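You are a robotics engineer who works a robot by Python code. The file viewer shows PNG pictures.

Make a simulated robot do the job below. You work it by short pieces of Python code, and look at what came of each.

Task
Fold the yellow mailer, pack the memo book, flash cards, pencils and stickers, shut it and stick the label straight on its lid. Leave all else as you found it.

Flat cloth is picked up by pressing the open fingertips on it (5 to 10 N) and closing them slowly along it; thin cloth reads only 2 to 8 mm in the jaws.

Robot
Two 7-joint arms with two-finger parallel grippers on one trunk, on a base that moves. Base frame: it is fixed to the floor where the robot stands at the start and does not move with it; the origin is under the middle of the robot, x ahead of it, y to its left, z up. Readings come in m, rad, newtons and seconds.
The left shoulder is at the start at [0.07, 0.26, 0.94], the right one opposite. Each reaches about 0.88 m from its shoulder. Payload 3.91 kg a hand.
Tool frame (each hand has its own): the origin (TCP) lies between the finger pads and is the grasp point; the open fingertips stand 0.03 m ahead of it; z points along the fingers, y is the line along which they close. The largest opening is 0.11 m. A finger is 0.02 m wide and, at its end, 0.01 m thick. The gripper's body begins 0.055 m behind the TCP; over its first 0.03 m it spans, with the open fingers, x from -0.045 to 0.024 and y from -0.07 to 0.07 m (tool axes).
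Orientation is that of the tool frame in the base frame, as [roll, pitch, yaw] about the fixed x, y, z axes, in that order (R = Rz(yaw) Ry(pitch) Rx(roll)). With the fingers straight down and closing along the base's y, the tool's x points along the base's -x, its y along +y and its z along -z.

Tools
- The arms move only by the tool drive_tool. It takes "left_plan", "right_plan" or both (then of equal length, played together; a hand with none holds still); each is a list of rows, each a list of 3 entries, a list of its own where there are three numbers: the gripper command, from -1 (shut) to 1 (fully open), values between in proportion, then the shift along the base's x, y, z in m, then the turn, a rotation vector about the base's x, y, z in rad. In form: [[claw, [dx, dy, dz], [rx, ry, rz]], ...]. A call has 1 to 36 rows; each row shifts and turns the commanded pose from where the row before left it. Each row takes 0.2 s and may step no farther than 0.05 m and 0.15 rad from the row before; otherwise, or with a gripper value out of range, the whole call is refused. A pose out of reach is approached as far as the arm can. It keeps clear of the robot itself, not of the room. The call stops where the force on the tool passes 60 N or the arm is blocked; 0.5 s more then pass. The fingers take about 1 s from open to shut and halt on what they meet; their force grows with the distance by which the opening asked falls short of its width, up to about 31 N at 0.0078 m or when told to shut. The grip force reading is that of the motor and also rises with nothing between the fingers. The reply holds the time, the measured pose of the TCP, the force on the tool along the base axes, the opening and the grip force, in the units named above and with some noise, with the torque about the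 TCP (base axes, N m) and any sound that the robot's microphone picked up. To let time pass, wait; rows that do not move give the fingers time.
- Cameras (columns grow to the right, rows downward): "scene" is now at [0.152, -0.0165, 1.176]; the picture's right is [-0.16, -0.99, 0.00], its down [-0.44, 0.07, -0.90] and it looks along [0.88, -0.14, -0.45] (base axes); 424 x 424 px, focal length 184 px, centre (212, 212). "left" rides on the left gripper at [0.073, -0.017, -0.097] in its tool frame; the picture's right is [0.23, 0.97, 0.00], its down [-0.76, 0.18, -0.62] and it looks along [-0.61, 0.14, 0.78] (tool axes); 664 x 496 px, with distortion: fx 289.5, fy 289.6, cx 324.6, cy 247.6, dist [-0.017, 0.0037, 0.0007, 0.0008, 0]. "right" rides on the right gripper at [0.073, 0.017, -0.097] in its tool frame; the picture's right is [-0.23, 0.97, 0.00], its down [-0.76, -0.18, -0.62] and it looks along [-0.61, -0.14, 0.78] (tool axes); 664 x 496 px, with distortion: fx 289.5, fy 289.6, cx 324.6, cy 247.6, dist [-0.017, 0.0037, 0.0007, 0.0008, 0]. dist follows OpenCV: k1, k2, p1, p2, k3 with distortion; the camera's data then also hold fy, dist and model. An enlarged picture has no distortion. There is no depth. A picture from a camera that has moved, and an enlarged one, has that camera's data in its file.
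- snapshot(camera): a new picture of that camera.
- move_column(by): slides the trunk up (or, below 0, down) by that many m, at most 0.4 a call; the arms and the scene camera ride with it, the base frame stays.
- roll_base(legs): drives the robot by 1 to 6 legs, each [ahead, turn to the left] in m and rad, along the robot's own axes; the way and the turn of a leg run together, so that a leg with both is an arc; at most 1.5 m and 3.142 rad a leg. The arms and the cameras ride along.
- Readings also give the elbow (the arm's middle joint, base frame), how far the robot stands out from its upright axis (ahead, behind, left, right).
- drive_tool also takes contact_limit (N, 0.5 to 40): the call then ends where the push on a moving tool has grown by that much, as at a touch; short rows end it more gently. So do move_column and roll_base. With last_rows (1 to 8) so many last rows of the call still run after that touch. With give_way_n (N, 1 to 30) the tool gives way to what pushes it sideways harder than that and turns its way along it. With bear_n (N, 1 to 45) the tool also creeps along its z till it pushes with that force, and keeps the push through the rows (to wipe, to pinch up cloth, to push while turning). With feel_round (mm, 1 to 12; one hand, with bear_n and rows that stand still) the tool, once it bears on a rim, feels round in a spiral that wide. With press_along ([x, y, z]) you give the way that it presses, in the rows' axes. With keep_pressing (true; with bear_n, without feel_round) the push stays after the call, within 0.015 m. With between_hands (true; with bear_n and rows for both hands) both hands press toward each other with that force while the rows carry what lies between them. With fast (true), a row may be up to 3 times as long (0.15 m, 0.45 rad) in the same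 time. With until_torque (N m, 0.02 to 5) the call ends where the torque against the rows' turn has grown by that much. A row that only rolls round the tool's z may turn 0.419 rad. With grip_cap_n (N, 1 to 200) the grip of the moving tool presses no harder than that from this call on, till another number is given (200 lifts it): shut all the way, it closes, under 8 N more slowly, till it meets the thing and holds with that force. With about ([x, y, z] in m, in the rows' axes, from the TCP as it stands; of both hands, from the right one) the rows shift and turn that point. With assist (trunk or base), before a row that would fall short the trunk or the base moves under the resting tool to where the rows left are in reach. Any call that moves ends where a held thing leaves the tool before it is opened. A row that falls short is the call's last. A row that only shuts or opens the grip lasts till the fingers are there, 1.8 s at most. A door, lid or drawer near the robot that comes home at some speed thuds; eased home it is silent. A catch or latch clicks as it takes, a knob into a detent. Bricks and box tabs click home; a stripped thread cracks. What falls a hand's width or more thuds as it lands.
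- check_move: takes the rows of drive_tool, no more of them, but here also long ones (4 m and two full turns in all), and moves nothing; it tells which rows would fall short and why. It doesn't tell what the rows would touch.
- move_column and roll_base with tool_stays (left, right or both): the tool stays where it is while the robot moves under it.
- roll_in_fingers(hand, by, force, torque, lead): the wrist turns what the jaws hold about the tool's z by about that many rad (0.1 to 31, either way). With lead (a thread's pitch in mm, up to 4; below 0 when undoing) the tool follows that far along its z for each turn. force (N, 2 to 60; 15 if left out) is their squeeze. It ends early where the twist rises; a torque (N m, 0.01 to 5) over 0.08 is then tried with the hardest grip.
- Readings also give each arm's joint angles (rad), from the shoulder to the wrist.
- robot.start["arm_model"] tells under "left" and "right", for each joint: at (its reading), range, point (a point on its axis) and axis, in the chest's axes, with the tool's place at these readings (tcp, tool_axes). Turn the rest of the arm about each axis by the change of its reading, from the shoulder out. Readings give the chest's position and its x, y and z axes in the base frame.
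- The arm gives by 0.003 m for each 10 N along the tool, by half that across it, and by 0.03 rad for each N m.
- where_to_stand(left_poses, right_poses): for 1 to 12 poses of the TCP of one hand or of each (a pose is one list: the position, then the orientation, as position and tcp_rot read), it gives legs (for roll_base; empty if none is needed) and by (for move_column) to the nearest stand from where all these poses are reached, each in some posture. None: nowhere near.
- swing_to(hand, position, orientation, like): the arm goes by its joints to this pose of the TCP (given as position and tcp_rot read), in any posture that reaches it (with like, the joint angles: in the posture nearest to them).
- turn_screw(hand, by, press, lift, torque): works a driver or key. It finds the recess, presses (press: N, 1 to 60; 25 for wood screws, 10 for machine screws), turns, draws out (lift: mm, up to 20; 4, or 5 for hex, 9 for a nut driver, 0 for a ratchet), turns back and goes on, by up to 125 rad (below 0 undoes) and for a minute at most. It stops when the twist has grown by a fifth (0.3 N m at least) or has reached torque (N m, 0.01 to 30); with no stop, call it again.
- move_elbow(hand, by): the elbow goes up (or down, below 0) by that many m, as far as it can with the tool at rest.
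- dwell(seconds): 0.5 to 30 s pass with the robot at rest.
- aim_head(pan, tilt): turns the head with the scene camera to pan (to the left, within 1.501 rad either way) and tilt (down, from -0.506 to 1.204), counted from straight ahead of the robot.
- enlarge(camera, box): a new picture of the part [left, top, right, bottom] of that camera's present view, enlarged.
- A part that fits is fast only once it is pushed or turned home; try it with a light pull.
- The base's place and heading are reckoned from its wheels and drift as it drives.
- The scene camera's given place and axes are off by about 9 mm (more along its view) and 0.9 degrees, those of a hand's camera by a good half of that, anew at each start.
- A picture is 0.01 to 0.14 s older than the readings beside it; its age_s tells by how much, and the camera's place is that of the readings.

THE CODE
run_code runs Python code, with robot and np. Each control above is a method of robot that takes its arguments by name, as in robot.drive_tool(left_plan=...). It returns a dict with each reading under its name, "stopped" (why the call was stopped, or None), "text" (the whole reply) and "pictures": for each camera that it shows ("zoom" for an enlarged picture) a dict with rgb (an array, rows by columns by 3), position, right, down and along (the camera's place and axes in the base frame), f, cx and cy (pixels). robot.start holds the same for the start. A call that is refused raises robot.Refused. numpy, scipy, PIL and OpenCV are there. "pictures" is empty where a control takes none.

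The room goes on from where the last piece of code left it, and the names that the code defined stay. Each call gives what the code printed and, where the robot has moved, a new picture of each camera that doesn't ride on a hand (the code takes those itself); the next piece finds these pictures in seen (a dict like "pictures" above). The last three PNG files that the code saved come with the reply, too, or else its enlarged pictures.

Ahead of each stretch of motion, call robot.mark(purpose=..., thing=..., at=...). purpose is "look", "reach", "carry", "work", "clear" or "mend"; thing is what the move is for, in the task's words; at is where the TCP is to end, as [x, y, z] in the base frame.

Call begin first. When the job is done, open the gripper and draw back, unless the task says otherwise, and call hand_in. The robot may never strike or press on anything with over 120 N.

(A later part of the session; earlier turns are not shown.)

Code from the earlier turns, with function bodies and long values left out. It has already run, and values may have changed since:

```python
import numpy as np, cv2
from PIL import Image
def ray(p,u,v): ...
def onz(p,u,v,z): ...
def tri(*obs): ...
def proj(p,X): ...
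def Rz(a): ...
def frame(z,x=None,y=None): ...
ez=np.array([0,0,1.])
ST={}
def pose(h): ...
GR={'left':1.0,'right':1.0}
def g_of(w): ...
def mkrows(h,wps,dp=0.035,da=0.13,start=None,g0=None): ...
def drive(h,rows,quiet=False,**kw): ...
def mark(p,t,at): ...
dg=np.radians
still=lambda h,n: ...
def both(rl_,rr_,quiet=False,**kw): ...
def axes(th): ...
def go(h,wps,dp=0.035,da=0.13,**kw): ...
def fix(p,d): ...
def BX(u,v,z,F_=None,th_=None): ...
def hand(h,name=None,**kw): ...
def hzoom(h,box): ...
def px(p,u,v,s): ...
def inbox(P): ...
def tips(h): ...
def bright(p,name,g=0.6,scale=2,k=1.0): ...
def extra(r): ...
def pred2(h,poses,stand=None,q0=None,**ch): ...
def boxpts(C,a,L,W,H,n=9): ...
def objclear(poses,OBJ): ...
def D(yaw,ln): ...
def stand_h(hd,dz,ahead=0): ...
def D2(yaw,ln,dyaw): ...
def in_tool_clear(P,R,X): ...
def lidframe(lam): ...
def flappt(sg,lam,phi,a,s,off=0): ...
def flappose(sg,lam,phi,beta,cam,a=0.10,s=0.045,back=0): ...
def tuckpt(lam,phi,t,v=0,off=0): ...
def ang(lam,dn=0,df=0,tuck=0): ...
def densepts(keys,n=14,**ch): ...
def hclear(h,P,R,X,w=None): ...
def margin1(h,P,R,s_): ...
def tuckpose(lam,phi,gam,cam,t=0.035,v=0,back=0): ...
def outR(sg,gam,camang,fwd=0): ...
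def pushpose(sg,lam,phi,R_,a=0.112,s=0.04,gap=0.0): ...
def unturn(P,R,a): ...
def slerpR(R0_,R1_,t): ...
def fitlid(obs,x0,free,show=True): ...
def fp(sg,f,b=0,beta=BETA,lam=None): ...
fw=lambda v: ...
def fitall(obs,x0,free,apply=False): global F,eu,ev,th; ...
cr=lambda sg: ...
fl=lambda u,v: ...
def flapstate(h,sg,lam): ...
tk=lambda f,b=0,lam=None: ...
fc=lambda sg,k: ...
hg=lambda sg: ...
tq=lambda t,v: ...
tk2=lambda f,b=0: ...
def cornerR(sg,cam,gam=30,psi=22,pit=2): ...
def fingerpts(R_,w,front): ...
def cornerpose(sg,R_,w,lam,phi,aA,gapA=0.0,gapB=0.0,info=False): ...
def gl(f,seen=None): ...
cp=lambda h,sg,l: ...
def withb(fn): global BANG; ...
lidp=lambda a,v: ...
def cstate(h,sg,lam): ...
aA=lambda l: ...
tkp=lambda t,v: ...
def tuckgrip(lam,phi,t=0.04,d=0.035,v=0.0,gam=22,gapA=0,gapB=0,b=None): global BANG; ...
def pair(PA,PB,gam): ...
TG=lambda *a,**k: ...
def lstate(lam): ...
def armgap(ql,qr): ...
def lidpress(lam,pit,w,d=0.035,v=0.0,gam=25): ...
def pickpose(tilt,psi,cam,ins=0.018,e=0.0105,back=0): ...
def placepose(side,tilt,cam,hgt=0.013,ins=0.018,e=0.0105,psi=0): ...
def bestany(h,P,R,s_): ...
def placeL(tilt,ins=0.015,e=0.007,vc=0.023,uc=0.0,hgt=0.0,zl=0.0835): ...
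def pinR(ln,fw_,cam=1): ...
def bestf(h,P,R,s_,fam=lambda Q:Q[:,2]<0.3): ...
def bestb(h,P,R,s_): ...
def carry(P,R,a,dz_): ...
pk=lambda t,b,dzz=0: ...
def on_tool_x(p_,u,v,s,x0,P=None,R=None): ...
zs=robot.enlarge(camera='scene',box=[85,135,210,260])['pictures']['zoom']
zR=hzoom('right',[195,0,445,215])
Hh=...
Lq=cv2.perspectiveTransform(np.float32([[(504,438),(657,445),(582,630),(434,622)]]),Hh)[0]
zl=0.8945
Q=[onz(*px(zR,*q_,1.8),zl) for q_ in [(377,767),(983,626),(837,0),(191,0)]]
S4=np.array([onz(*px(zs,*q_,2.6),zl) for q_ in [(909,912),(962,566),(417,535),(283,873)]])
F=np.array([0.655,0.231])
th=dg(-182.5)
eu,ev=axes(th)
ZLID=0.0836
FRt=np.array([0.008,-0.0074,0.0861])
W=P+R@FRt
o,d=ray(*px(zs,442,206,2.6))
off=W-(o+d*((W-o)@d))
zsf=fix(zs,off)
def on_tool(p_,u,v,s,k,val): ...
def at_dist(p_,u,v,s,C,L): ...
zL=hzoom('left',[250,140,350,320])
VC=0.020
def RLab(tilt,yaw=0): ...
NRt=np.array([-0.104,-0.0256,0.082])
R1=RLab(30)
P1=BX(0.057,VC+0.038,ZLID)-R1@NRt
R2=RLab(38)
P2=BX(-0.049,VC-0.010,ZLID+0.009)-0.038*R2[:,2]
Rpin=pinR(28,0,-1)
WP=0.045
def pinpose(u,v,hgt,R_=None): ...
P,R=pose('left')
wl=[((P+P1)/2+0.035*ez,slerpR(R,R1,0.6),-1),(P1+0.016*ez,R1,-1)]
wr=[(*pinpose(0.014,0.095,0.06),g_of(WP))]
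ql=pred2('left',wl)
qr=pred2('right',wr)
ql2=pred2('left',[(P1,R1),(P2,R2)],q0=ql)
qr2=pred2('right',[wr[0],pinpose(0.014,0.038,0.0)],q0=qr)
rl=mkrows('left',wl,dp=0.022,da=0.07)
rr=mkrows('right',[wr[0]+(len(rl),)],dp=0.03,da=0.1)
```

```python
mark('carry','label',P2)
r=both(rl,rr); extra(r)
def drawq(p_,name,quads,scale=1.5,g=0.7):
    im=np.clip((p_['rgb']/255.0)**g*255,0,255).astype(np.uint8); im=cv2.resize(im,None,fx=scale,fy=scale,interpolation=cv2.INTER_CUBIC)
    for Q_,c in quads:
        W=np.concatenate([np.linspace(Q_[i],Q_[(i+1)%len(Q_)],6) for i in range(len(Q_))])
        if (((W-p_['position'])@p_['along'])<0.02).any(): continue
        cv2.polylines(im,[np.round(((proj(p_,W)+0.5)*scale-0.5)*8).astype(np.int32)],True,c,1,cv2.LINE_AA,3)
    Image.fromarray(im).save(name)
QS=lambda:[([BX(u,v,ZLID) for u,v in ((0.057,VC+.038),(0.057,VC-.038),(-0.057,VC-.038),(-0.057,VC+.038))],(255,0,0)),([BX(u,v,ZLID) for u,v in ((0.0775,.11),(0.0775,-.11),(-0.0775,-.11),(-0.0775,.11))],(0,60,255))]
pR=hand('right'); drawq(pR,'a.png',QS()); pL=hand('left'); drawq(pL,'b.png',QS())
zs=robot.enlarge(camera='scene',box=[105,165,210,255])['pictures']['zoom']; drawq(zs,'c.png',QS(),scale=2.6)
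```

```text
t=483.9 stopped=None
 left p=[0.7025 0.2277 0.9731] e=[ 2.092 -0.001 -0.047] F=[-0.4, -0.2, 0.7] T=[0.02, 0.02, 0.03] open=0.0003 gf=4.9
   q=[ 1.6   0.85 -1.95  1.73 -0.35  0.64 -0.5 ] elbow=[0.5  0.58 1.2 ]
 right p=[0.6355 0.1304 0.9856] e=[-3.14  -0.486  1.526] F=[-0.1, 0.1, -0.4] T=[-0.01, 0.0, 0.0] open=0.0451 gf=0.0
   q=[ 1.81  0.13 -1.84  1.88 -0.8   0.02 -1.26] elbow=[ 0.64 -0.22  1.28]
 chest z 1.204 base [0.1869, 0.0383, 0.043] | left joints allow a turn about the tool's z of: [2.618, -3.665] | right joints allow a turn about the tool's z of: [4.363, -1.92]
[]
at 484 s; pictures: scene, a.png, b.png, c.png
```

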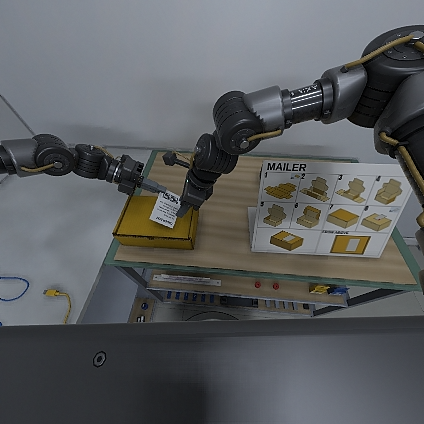

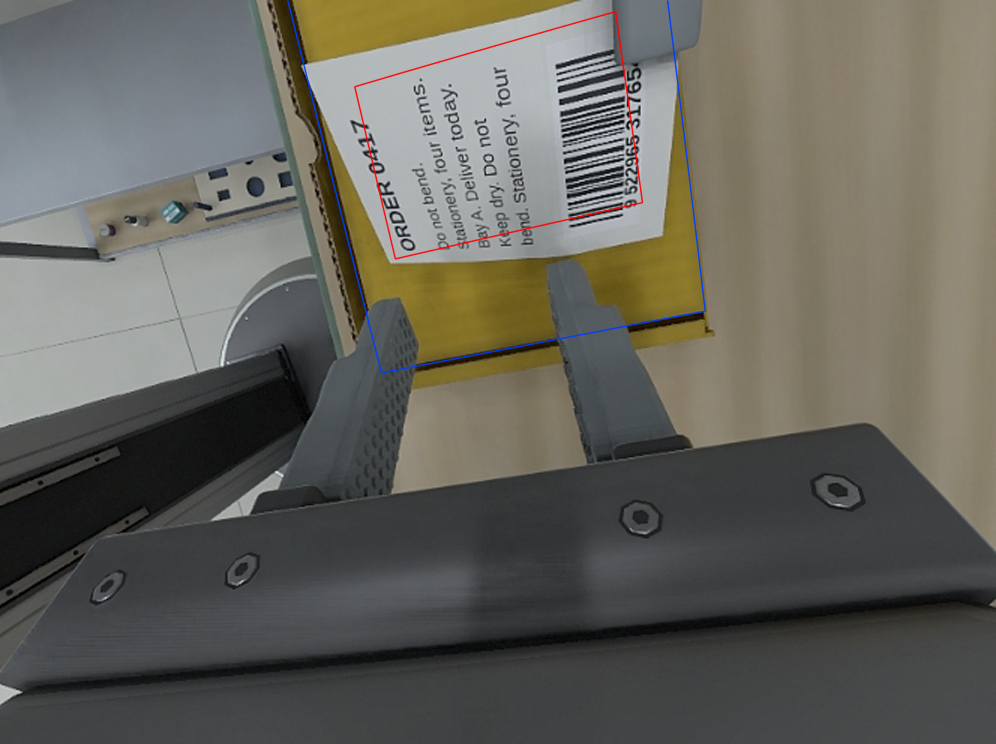

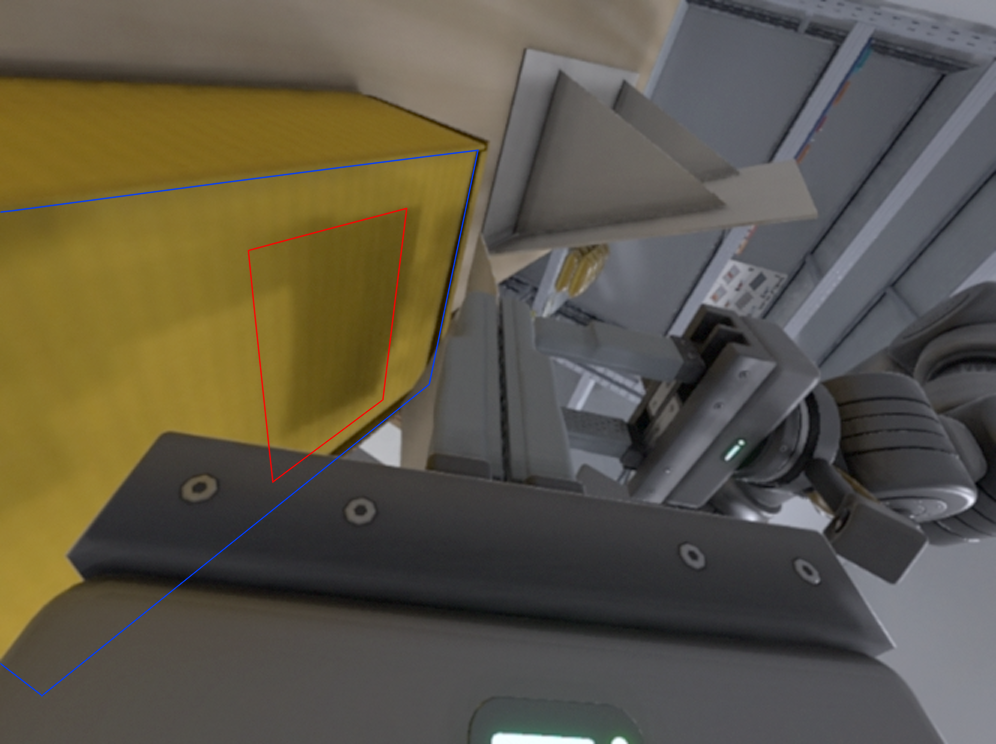

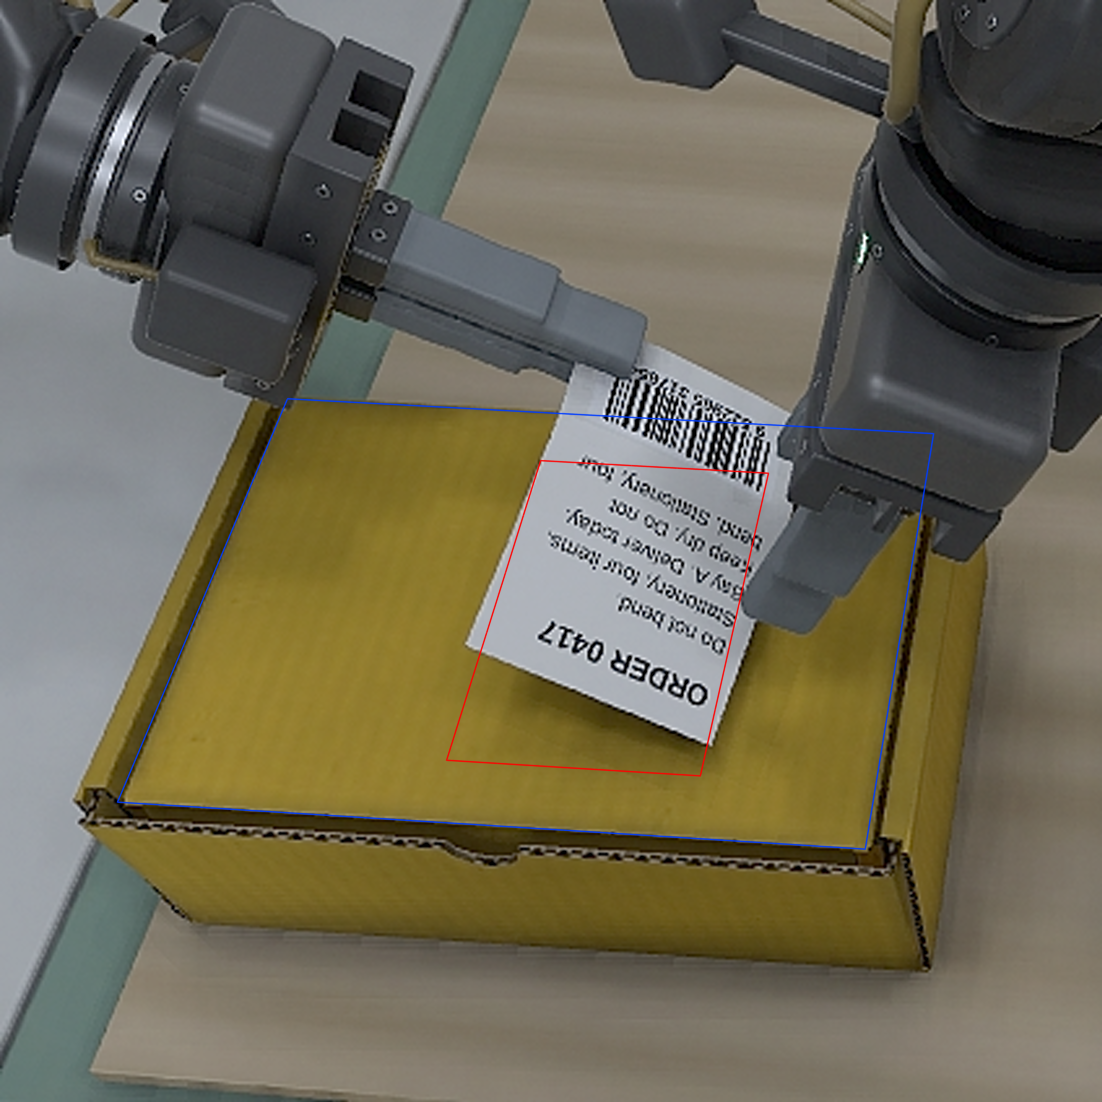

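```python
for n,a,b in [('NR',(388,263),(712,746)),('NL',(302,66),(466,644))]:
    X,e=tri(px(pR,*a,1.5),px(zs,*b,2.6)); print(n,np.round(inbox(X)-[0,0,ZLID],4),np.round(e,4))
X,e=tri(px(pR,662,236,1.5),px(pL,483,236,1.5)); print('FR',np.round(inbox(X)-[0,0,ZLID],4),np.round(e,4))
NRw=tri(px(pR,388,263,1.5),px(zs,712,746,2.6))[0]; P,R=pose('left'); print('NR in tool',np.round((NRw-P)@R,4))
```

```text
NR [0.0556 0.0625 0.0152] [0.0015 0.0015]
NL [0.054  0.003  0.0606] [0.0012 0.0012]
FR [-0.0537  0.0748  0.0309] [0.0008 0.0008]
NR in tool [-0.1031 -0.0242  0.0849]
at 484 s; pictures: none, as the robot has not moved
```

```python
P1c=P1-0.004*ev+0.001*ez
rows=mkrows('left',[(P1c,R1,-1,2),(P2,R2,-1,6)],dp=0.01,da=0.05)
r=drive('left',rows,contact_limit=6); extra(r)
def views():
    global pR,pL,zs
    pR=hand('right'); drawq(pR,'a.png',QS()); pL=hand('left'); drawq(pL,'b.png',QS())
    zs=robot.enlarge(camera='scene',box=[105,165,210,255])['pictures']['zoom']; drawq(zs,'c.png',QS(),scale=2.6)
views()
```

```text
t=486.5 stopped=None
 left p=[0.7038 0.249  0.9278] e=[ 2.234  0.001 -0.039] F=[-0.1, -0.1, -0.1] T=[-0.04, -0.01, -0.02] open=0.0003 gf=5.7
   q=[ 1.6   0.82 -2.02  1.69 -0.43  0.58 -0.58] elbow=[0.51 0.57 1.2 ]
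 chest z 1.204 base [0.1869, 0.0383, 0.043] | left joints allow a turn about the tool's z of: [2.618, -3.84]
[]
at 487 s; pictures: scene, a.png, b.png, c.png
```

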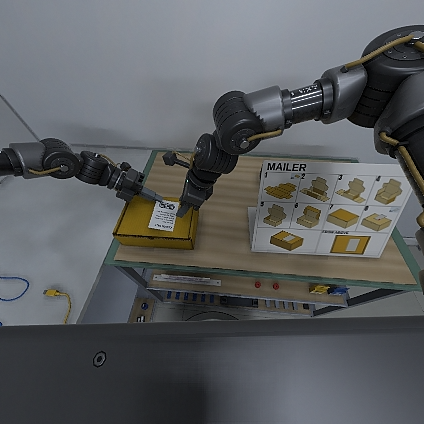

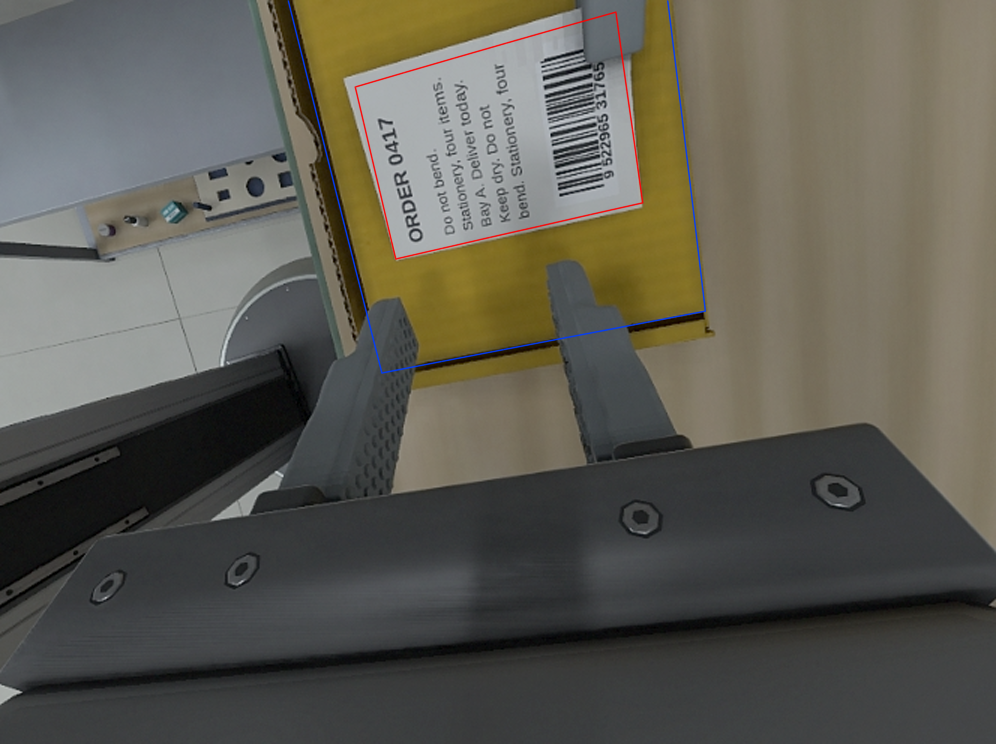

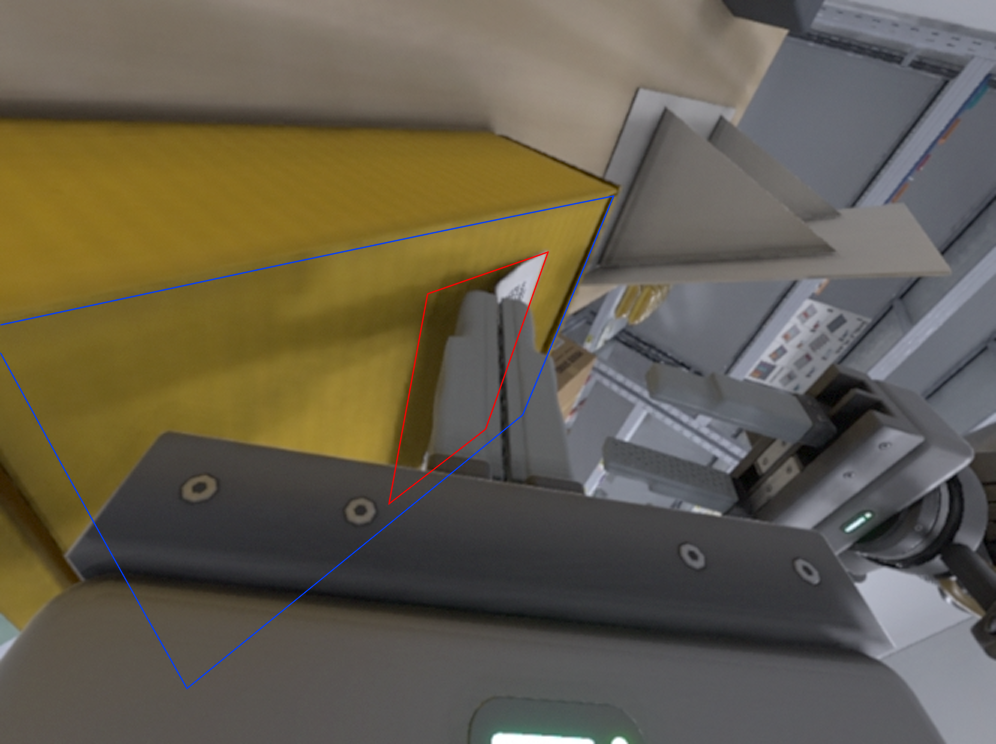

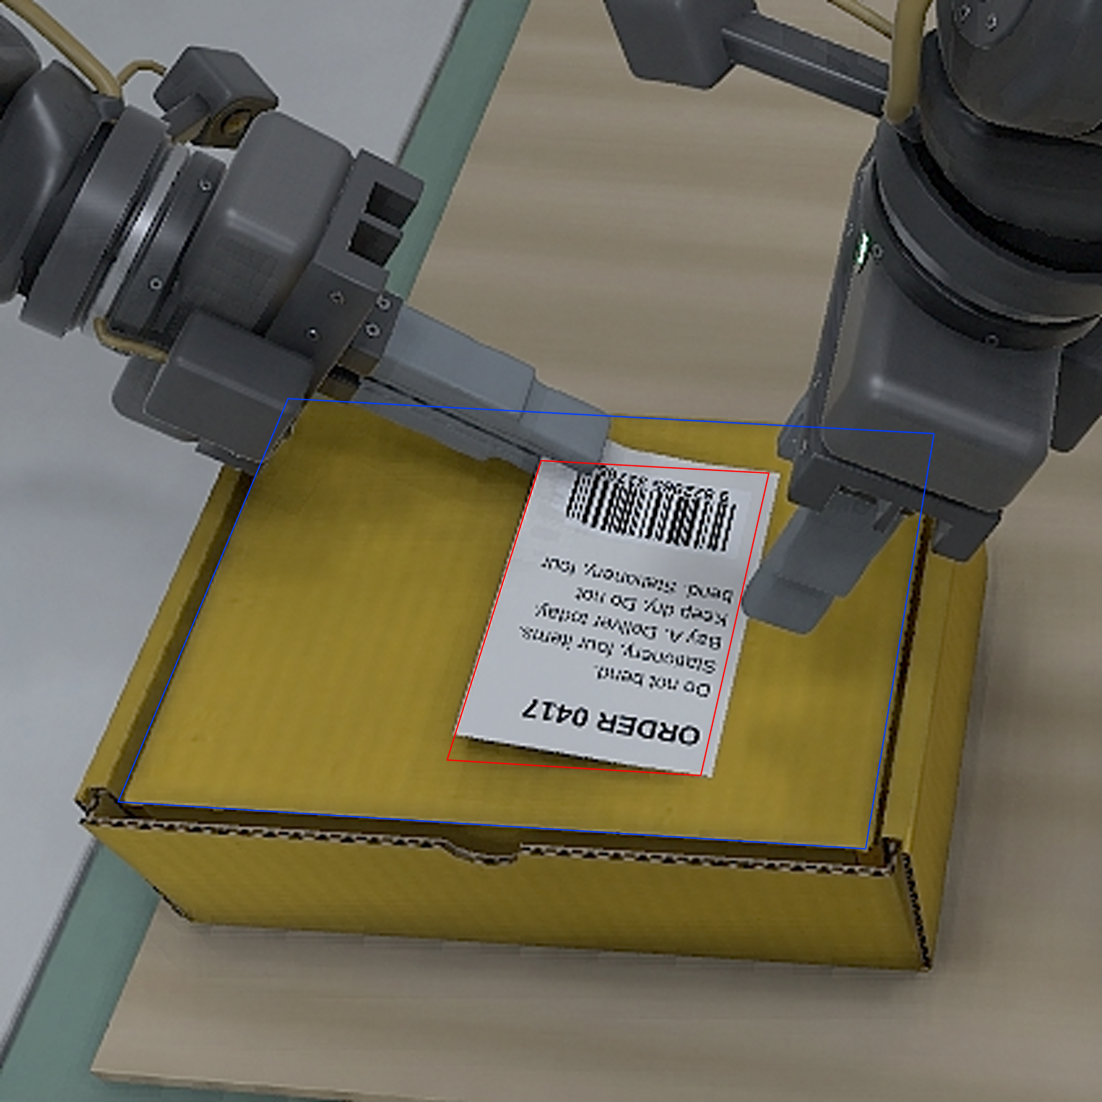

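```python
views()
print(pose('left'), pose('right'), GR)
```

```text
(array([0.7038, 0.249 , 0.9278]), array([[ 0.9992, -0.0232, -0.0313],
       [-0.039 , -0.6152, -0.7874],
       [-0.001 ,  0.788 , -0.6156]])) (array([0.6353, 0.1305, 0.9857]), array([[ 0.0396,  0.999 ,  0.0193],
       [ 0.8833, -0.044 ,  0.4667],
       [ 0.4671, -0.0014, -0.8842]])) {'left': -1.0, 'right': -0.181818181818182}
at 487 s; pictures: a.png, b.png, c.png
```

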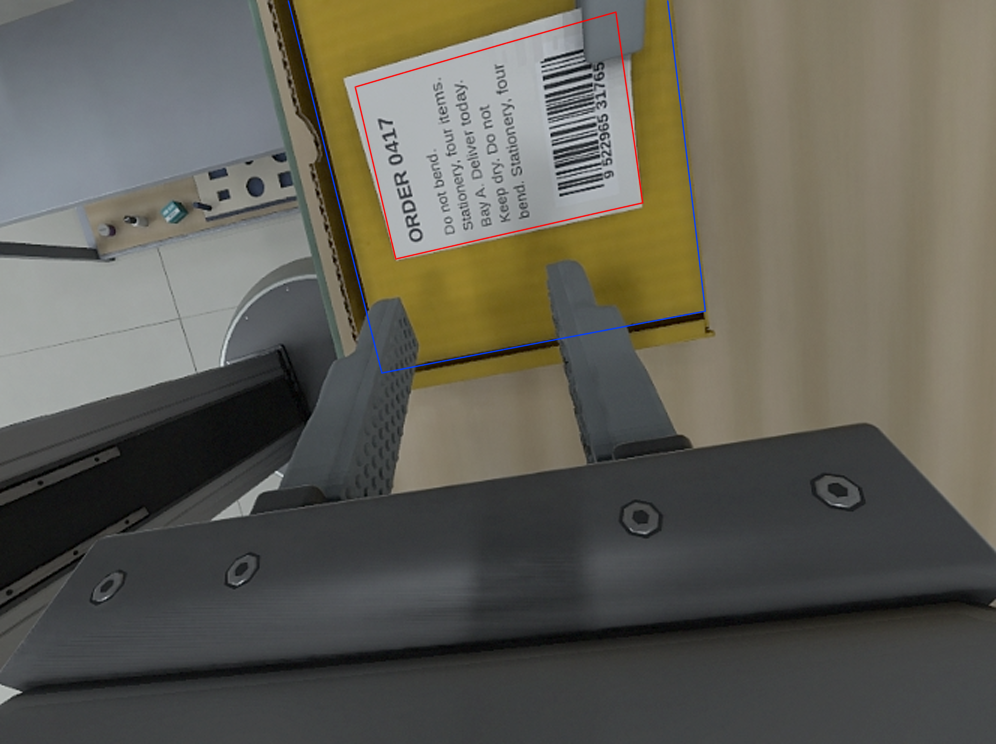

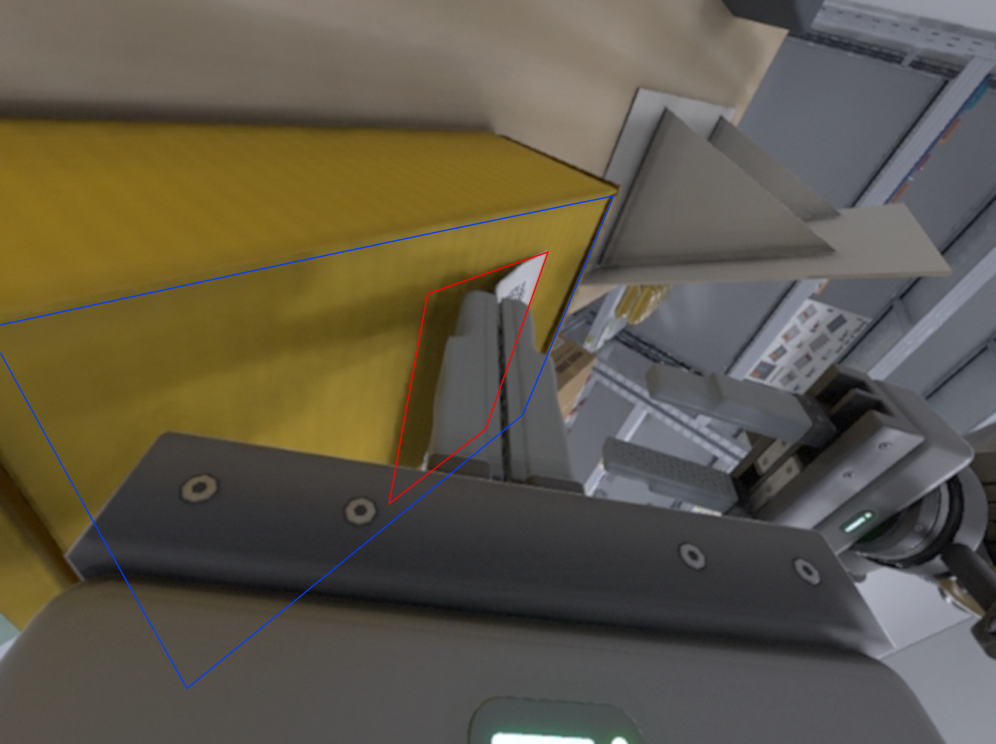

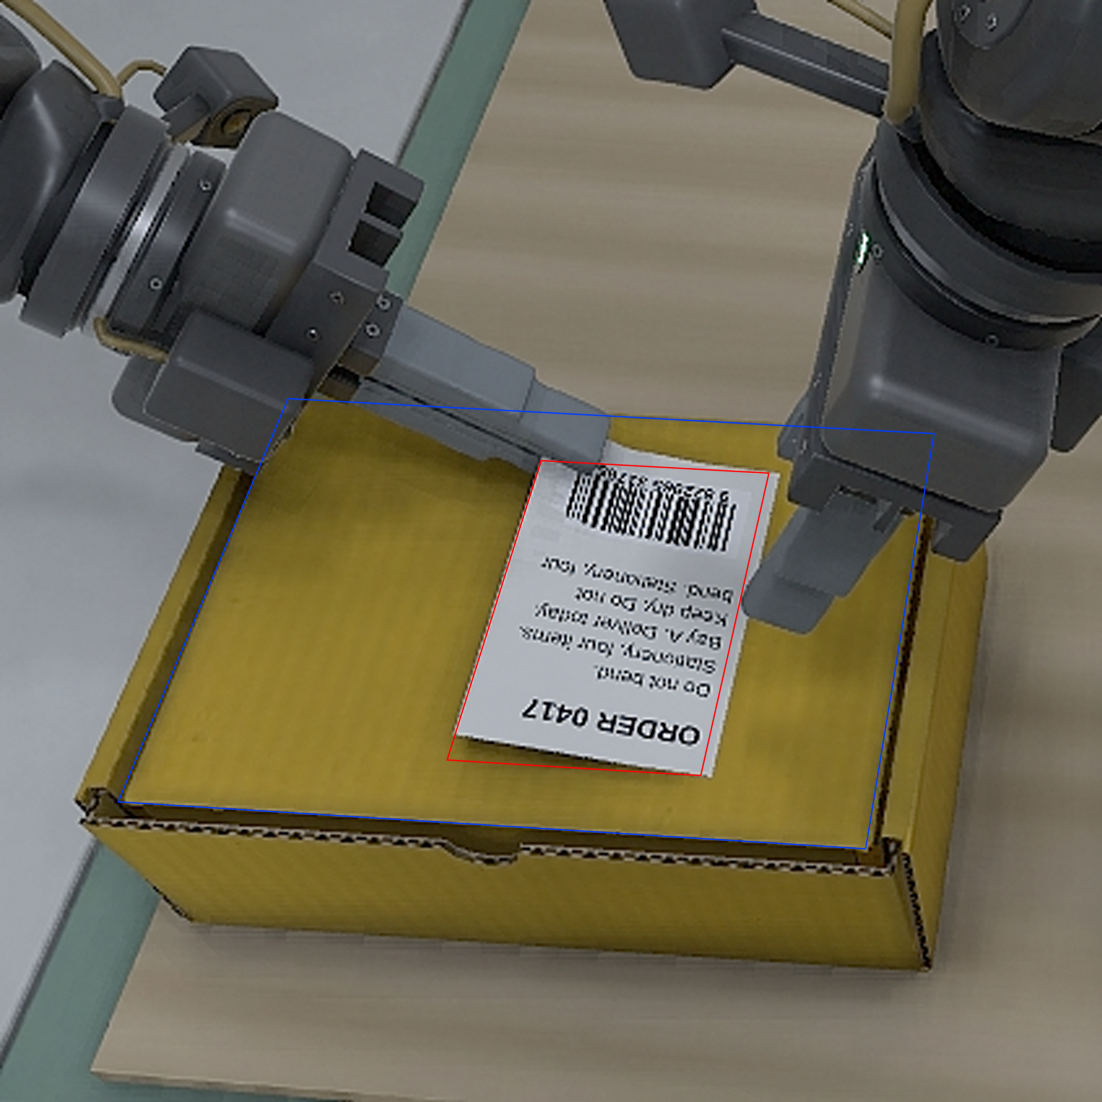

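```python
Pp,_=pinpose(0.014,0.040,0.0)
mark('work','label',Pp)
Pa_,_=pinpose(0.014,0.046,0.020); Pb_,_=pinpose(0.014,0.040,0.008)
r=go('right',[(Pa_,Rpin,None,3),(Pb_,Rpin,None,2)]); extra(r)
print(tips('right'))
rows=[[GR['right'],[0,0,-0.002],[0,0,0]]]*7
r=drive('right',rows,contact_limit=5); extra(r); print(tips('right'), ST['right_ft_force'], ST['left_ft_force'])
views()
```

```text
t=488.0 stopped=None
 right p=[0.6393 0.1846 0.9325] e=[-3.14  -0.486  1.526] F=[-0.4, 0.0, 0.4] T=[-0.01, 0.01, 0.02] open=0.0451 gf=0.1
   q=[ 1.7  -0.03 -1.9   1.7  -0.75 -0.03 -1.32] elbow=[ 0.64 -0.16  1.24]
 chest z 1.206 base [0.1869, 0.0383, 0.043] | right joints allow a turn about the tool's z of: [4.538, -1.92]
[]
[array([0.0407, 0.033 , 0.095 ]), array([-0.0134,  0.033 ,  0.0949])]
t=489.8 stopped=stopped in row 7 (right hand): the force on the tool changed by as much as was asked; the commanded pose now lies on the row's line, as far along as the tool got
 right p=[0.6385 0.1862 0.9257] e=[ 3.137 -0.49   1.528] F=[1.0, -0.6, 1.8] T=[0.01, -0.06, -0.04] open=0.0451 gf=0.0
   q=[ 1.69 -0.03 -1.91  1.69 -0.74 -0.05 -1.33] elbow=[ 0.64 -0.16  1.24]
 chest z 1.206 base [0.1869, 0.0383, 0.043] | right joints allow a turn about the tool's z of: [4.538, -1.92] | stopped in row 7 (right hand): the force on the tool changed by as much as was asked; the commanded pose now lies on the row's line, as far along as the tool got
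[]
[array([0.0415, 0.0313, 0.0881]), array([-0.0126,  0.0314,  0.0883])] [1.0, -0.6, 1.8] [-0.6, -0.1, -1.3]
at 490 s; pictures: scene, a.png, b.png, c.png
```

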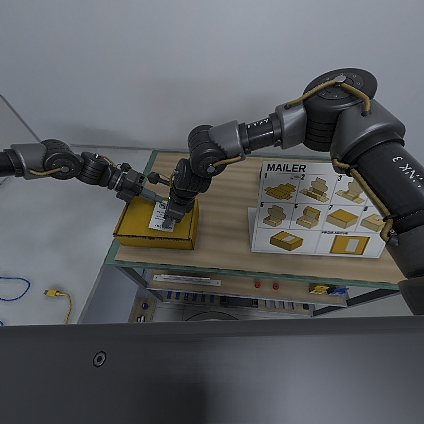

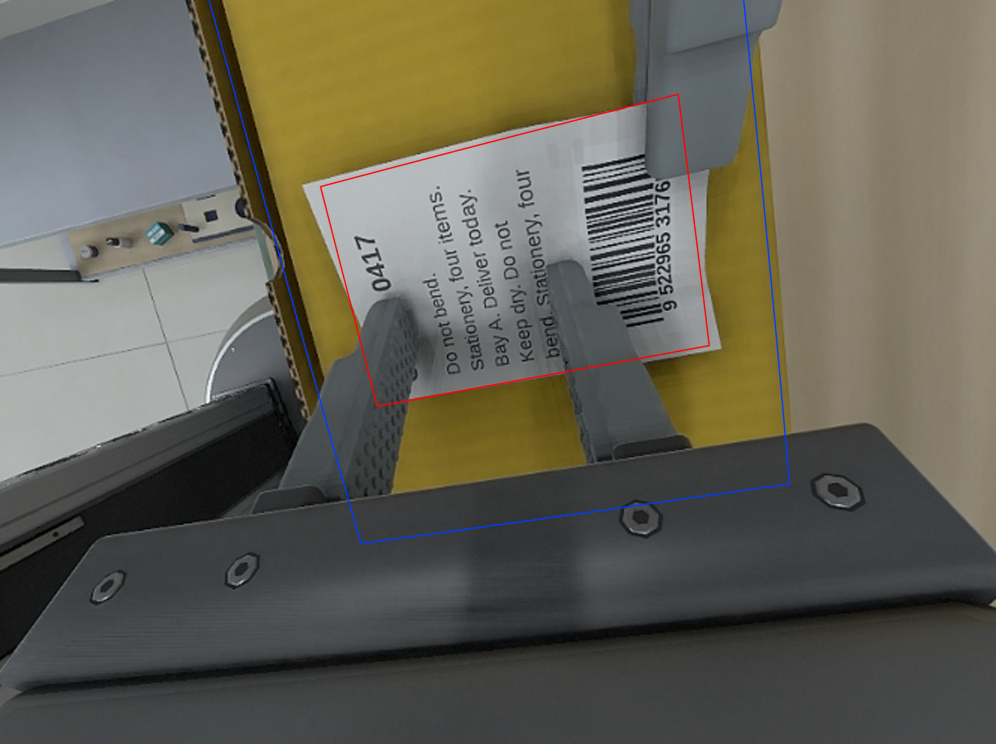

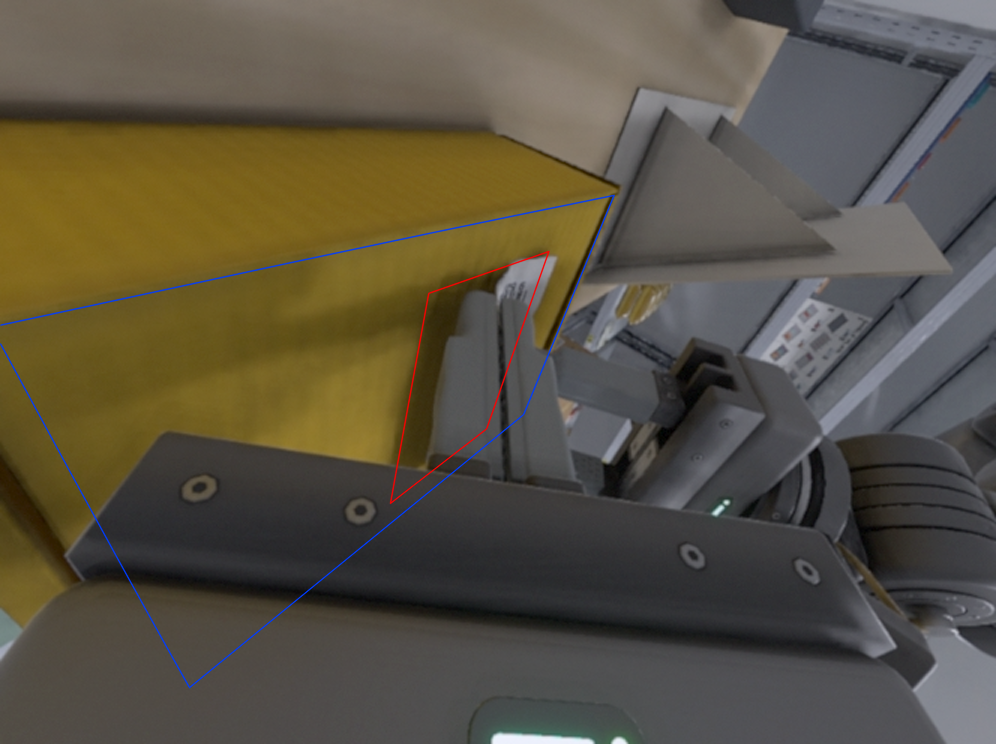

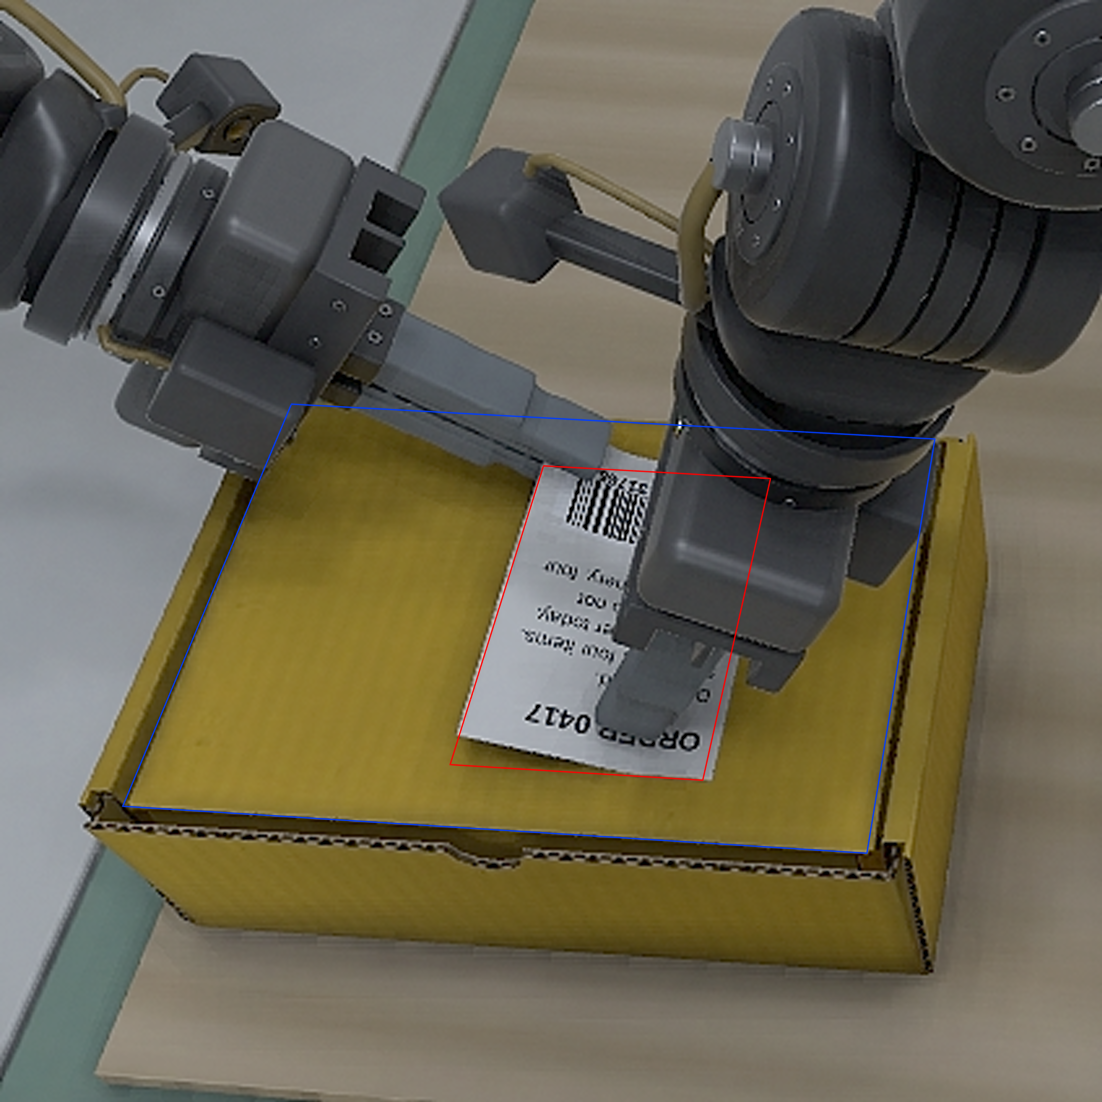

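```python
r=drive('right',still('right',4),bear_n=8,press_along=[0,0,-1],keep_pressing=True); extra(r)
print(tips('right'), ST['right_ft_force'], ST['left_ft_force'], tips('left'))
views()
```

```text
t=490.8 stopped=None
 right p=[0.6384 0.1865 0.9254] e=[ 3.136 -0.492  1.532] F=[-0.8, 1.2, 6.9] T=[0.04, -0.15, 0.07] open=0.0451 gf=0.2
   q=[ 1.68 -0.03 -1.91  1.69 -0.74 -0.05 -1.33] elbow=[ 0.64 -0.16  1.24]
 chest z 1.205 base [0.1869, 0.0383, 0.043] | right joints allow a turn about the tool's z of: [4.538, -1.92]
['right_still pressing with: 8']
[array([0.0416, 0.0311, 0.0878]), array([-0.0125,  0.031 ,  0.0881])] [-0.8, 1.2, 6.9] [-0.1, -0.6, -0.1] [array([-0.0478,  0.0002,  0.0945]), array([-0.0478,  0.0063,  0.1022])]
at 491 s; pictures: scene, a.png, b.png, c.png
```

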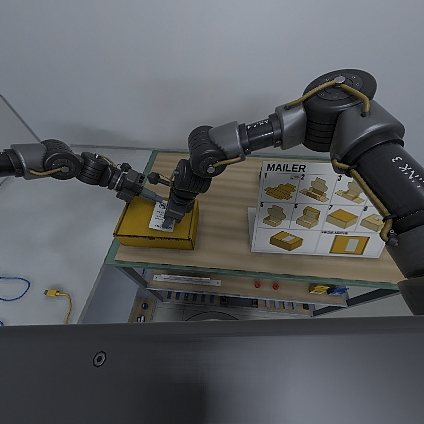

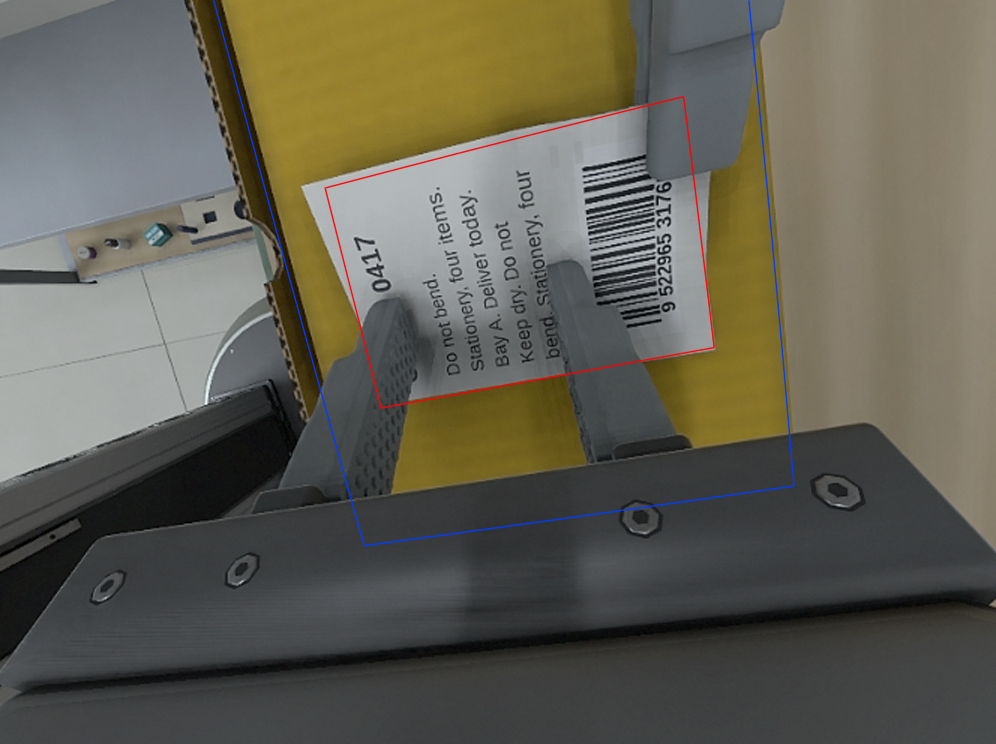

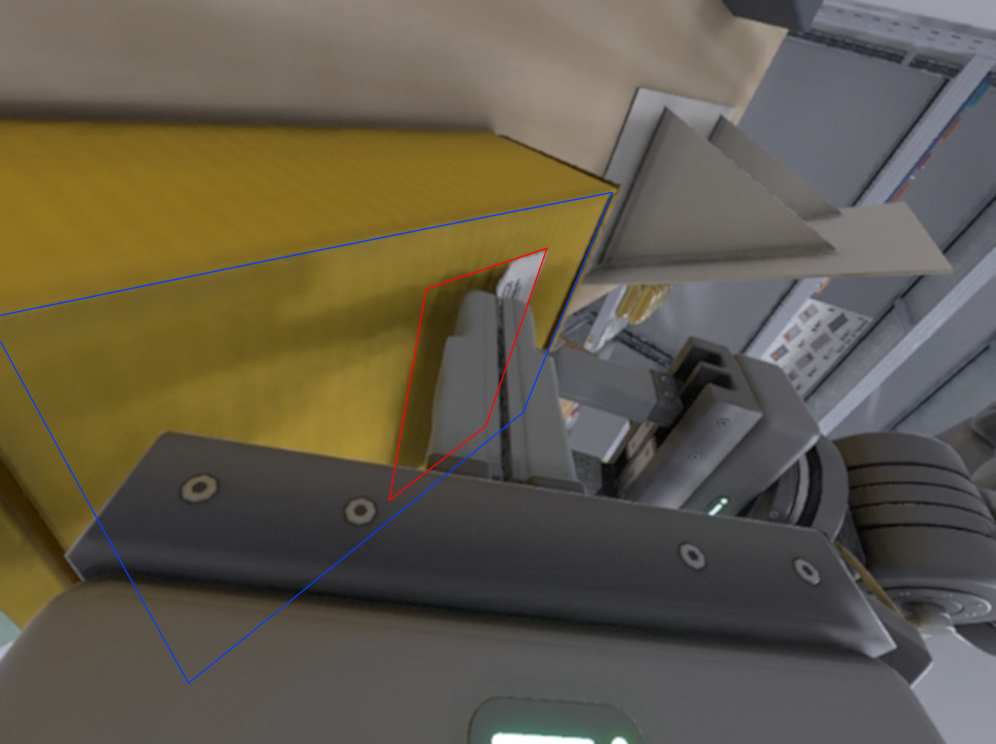

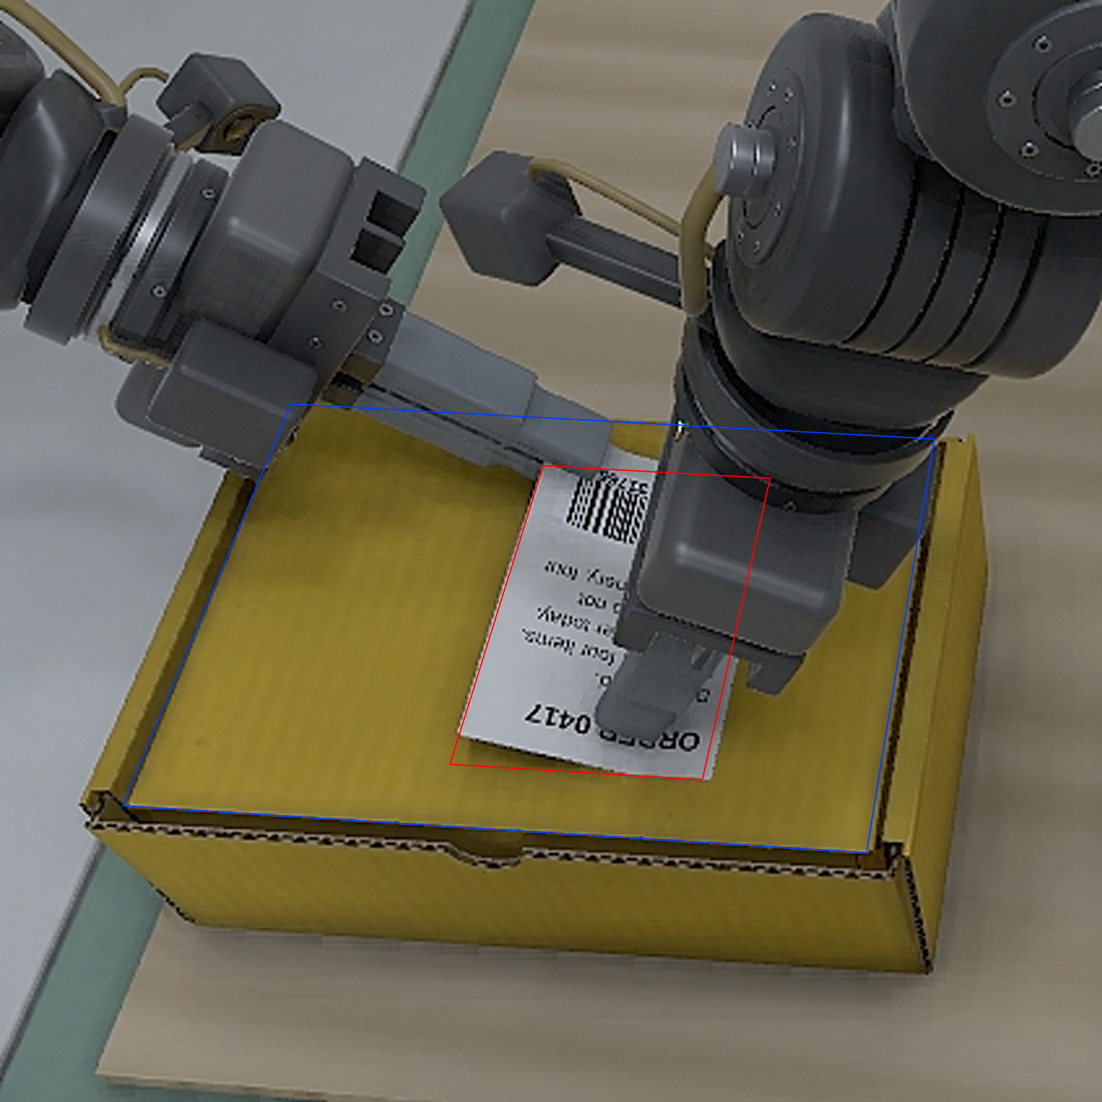

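```python
PL,RL=pose('left')
Pout=PL-0.036*RL[:,2]+0.001*RL[:,1]
mark('clear','label',Pout)
g8=g_of(0.008)
rows=[[g8,[0,0,0],[0,0,0]]]*1+mkrows('left',[(PL-0.012*RL[:,2]+0.001*RL[:,1],RL,g8,3),(Pout,RL,g8,3)],start=(PL,RL),g0=g8)
r=drive('left',rows); extra(r)
print(tips('left'), ST['right_ft_force'], ST['left_ft_force'])
views()
```

```text
t=493.1 stopped=None
 left p=[0.7056 0.2765 0.9513] e=[ 2.234 -0.001 -0.041] F=[0.0, 0.0, 0.1] T=[-0.03, 0.02, -0.04] open=0.0075 gf=0.0
   q=[ 1.65  0.87 -2.02  1.69 -0.48  0.64 -0.61] elbow=[0.5  0.59 1.22]
 chest z 1.205 base [0.1869, 0.0383, 0.043] | left joints allow a turn about the tool's z of: [2.618, -3.84]
['right_still pressing with: 8']
[array([-0.0486, -0.0291,  0.1153]), array([-0.0487, -0.0189,  0.1283])] [0.1, -0.4, 7.5] [0.0, 0.0, 0.1]
at 493 s; pictures: scene, a.png, b.png, c.png
```

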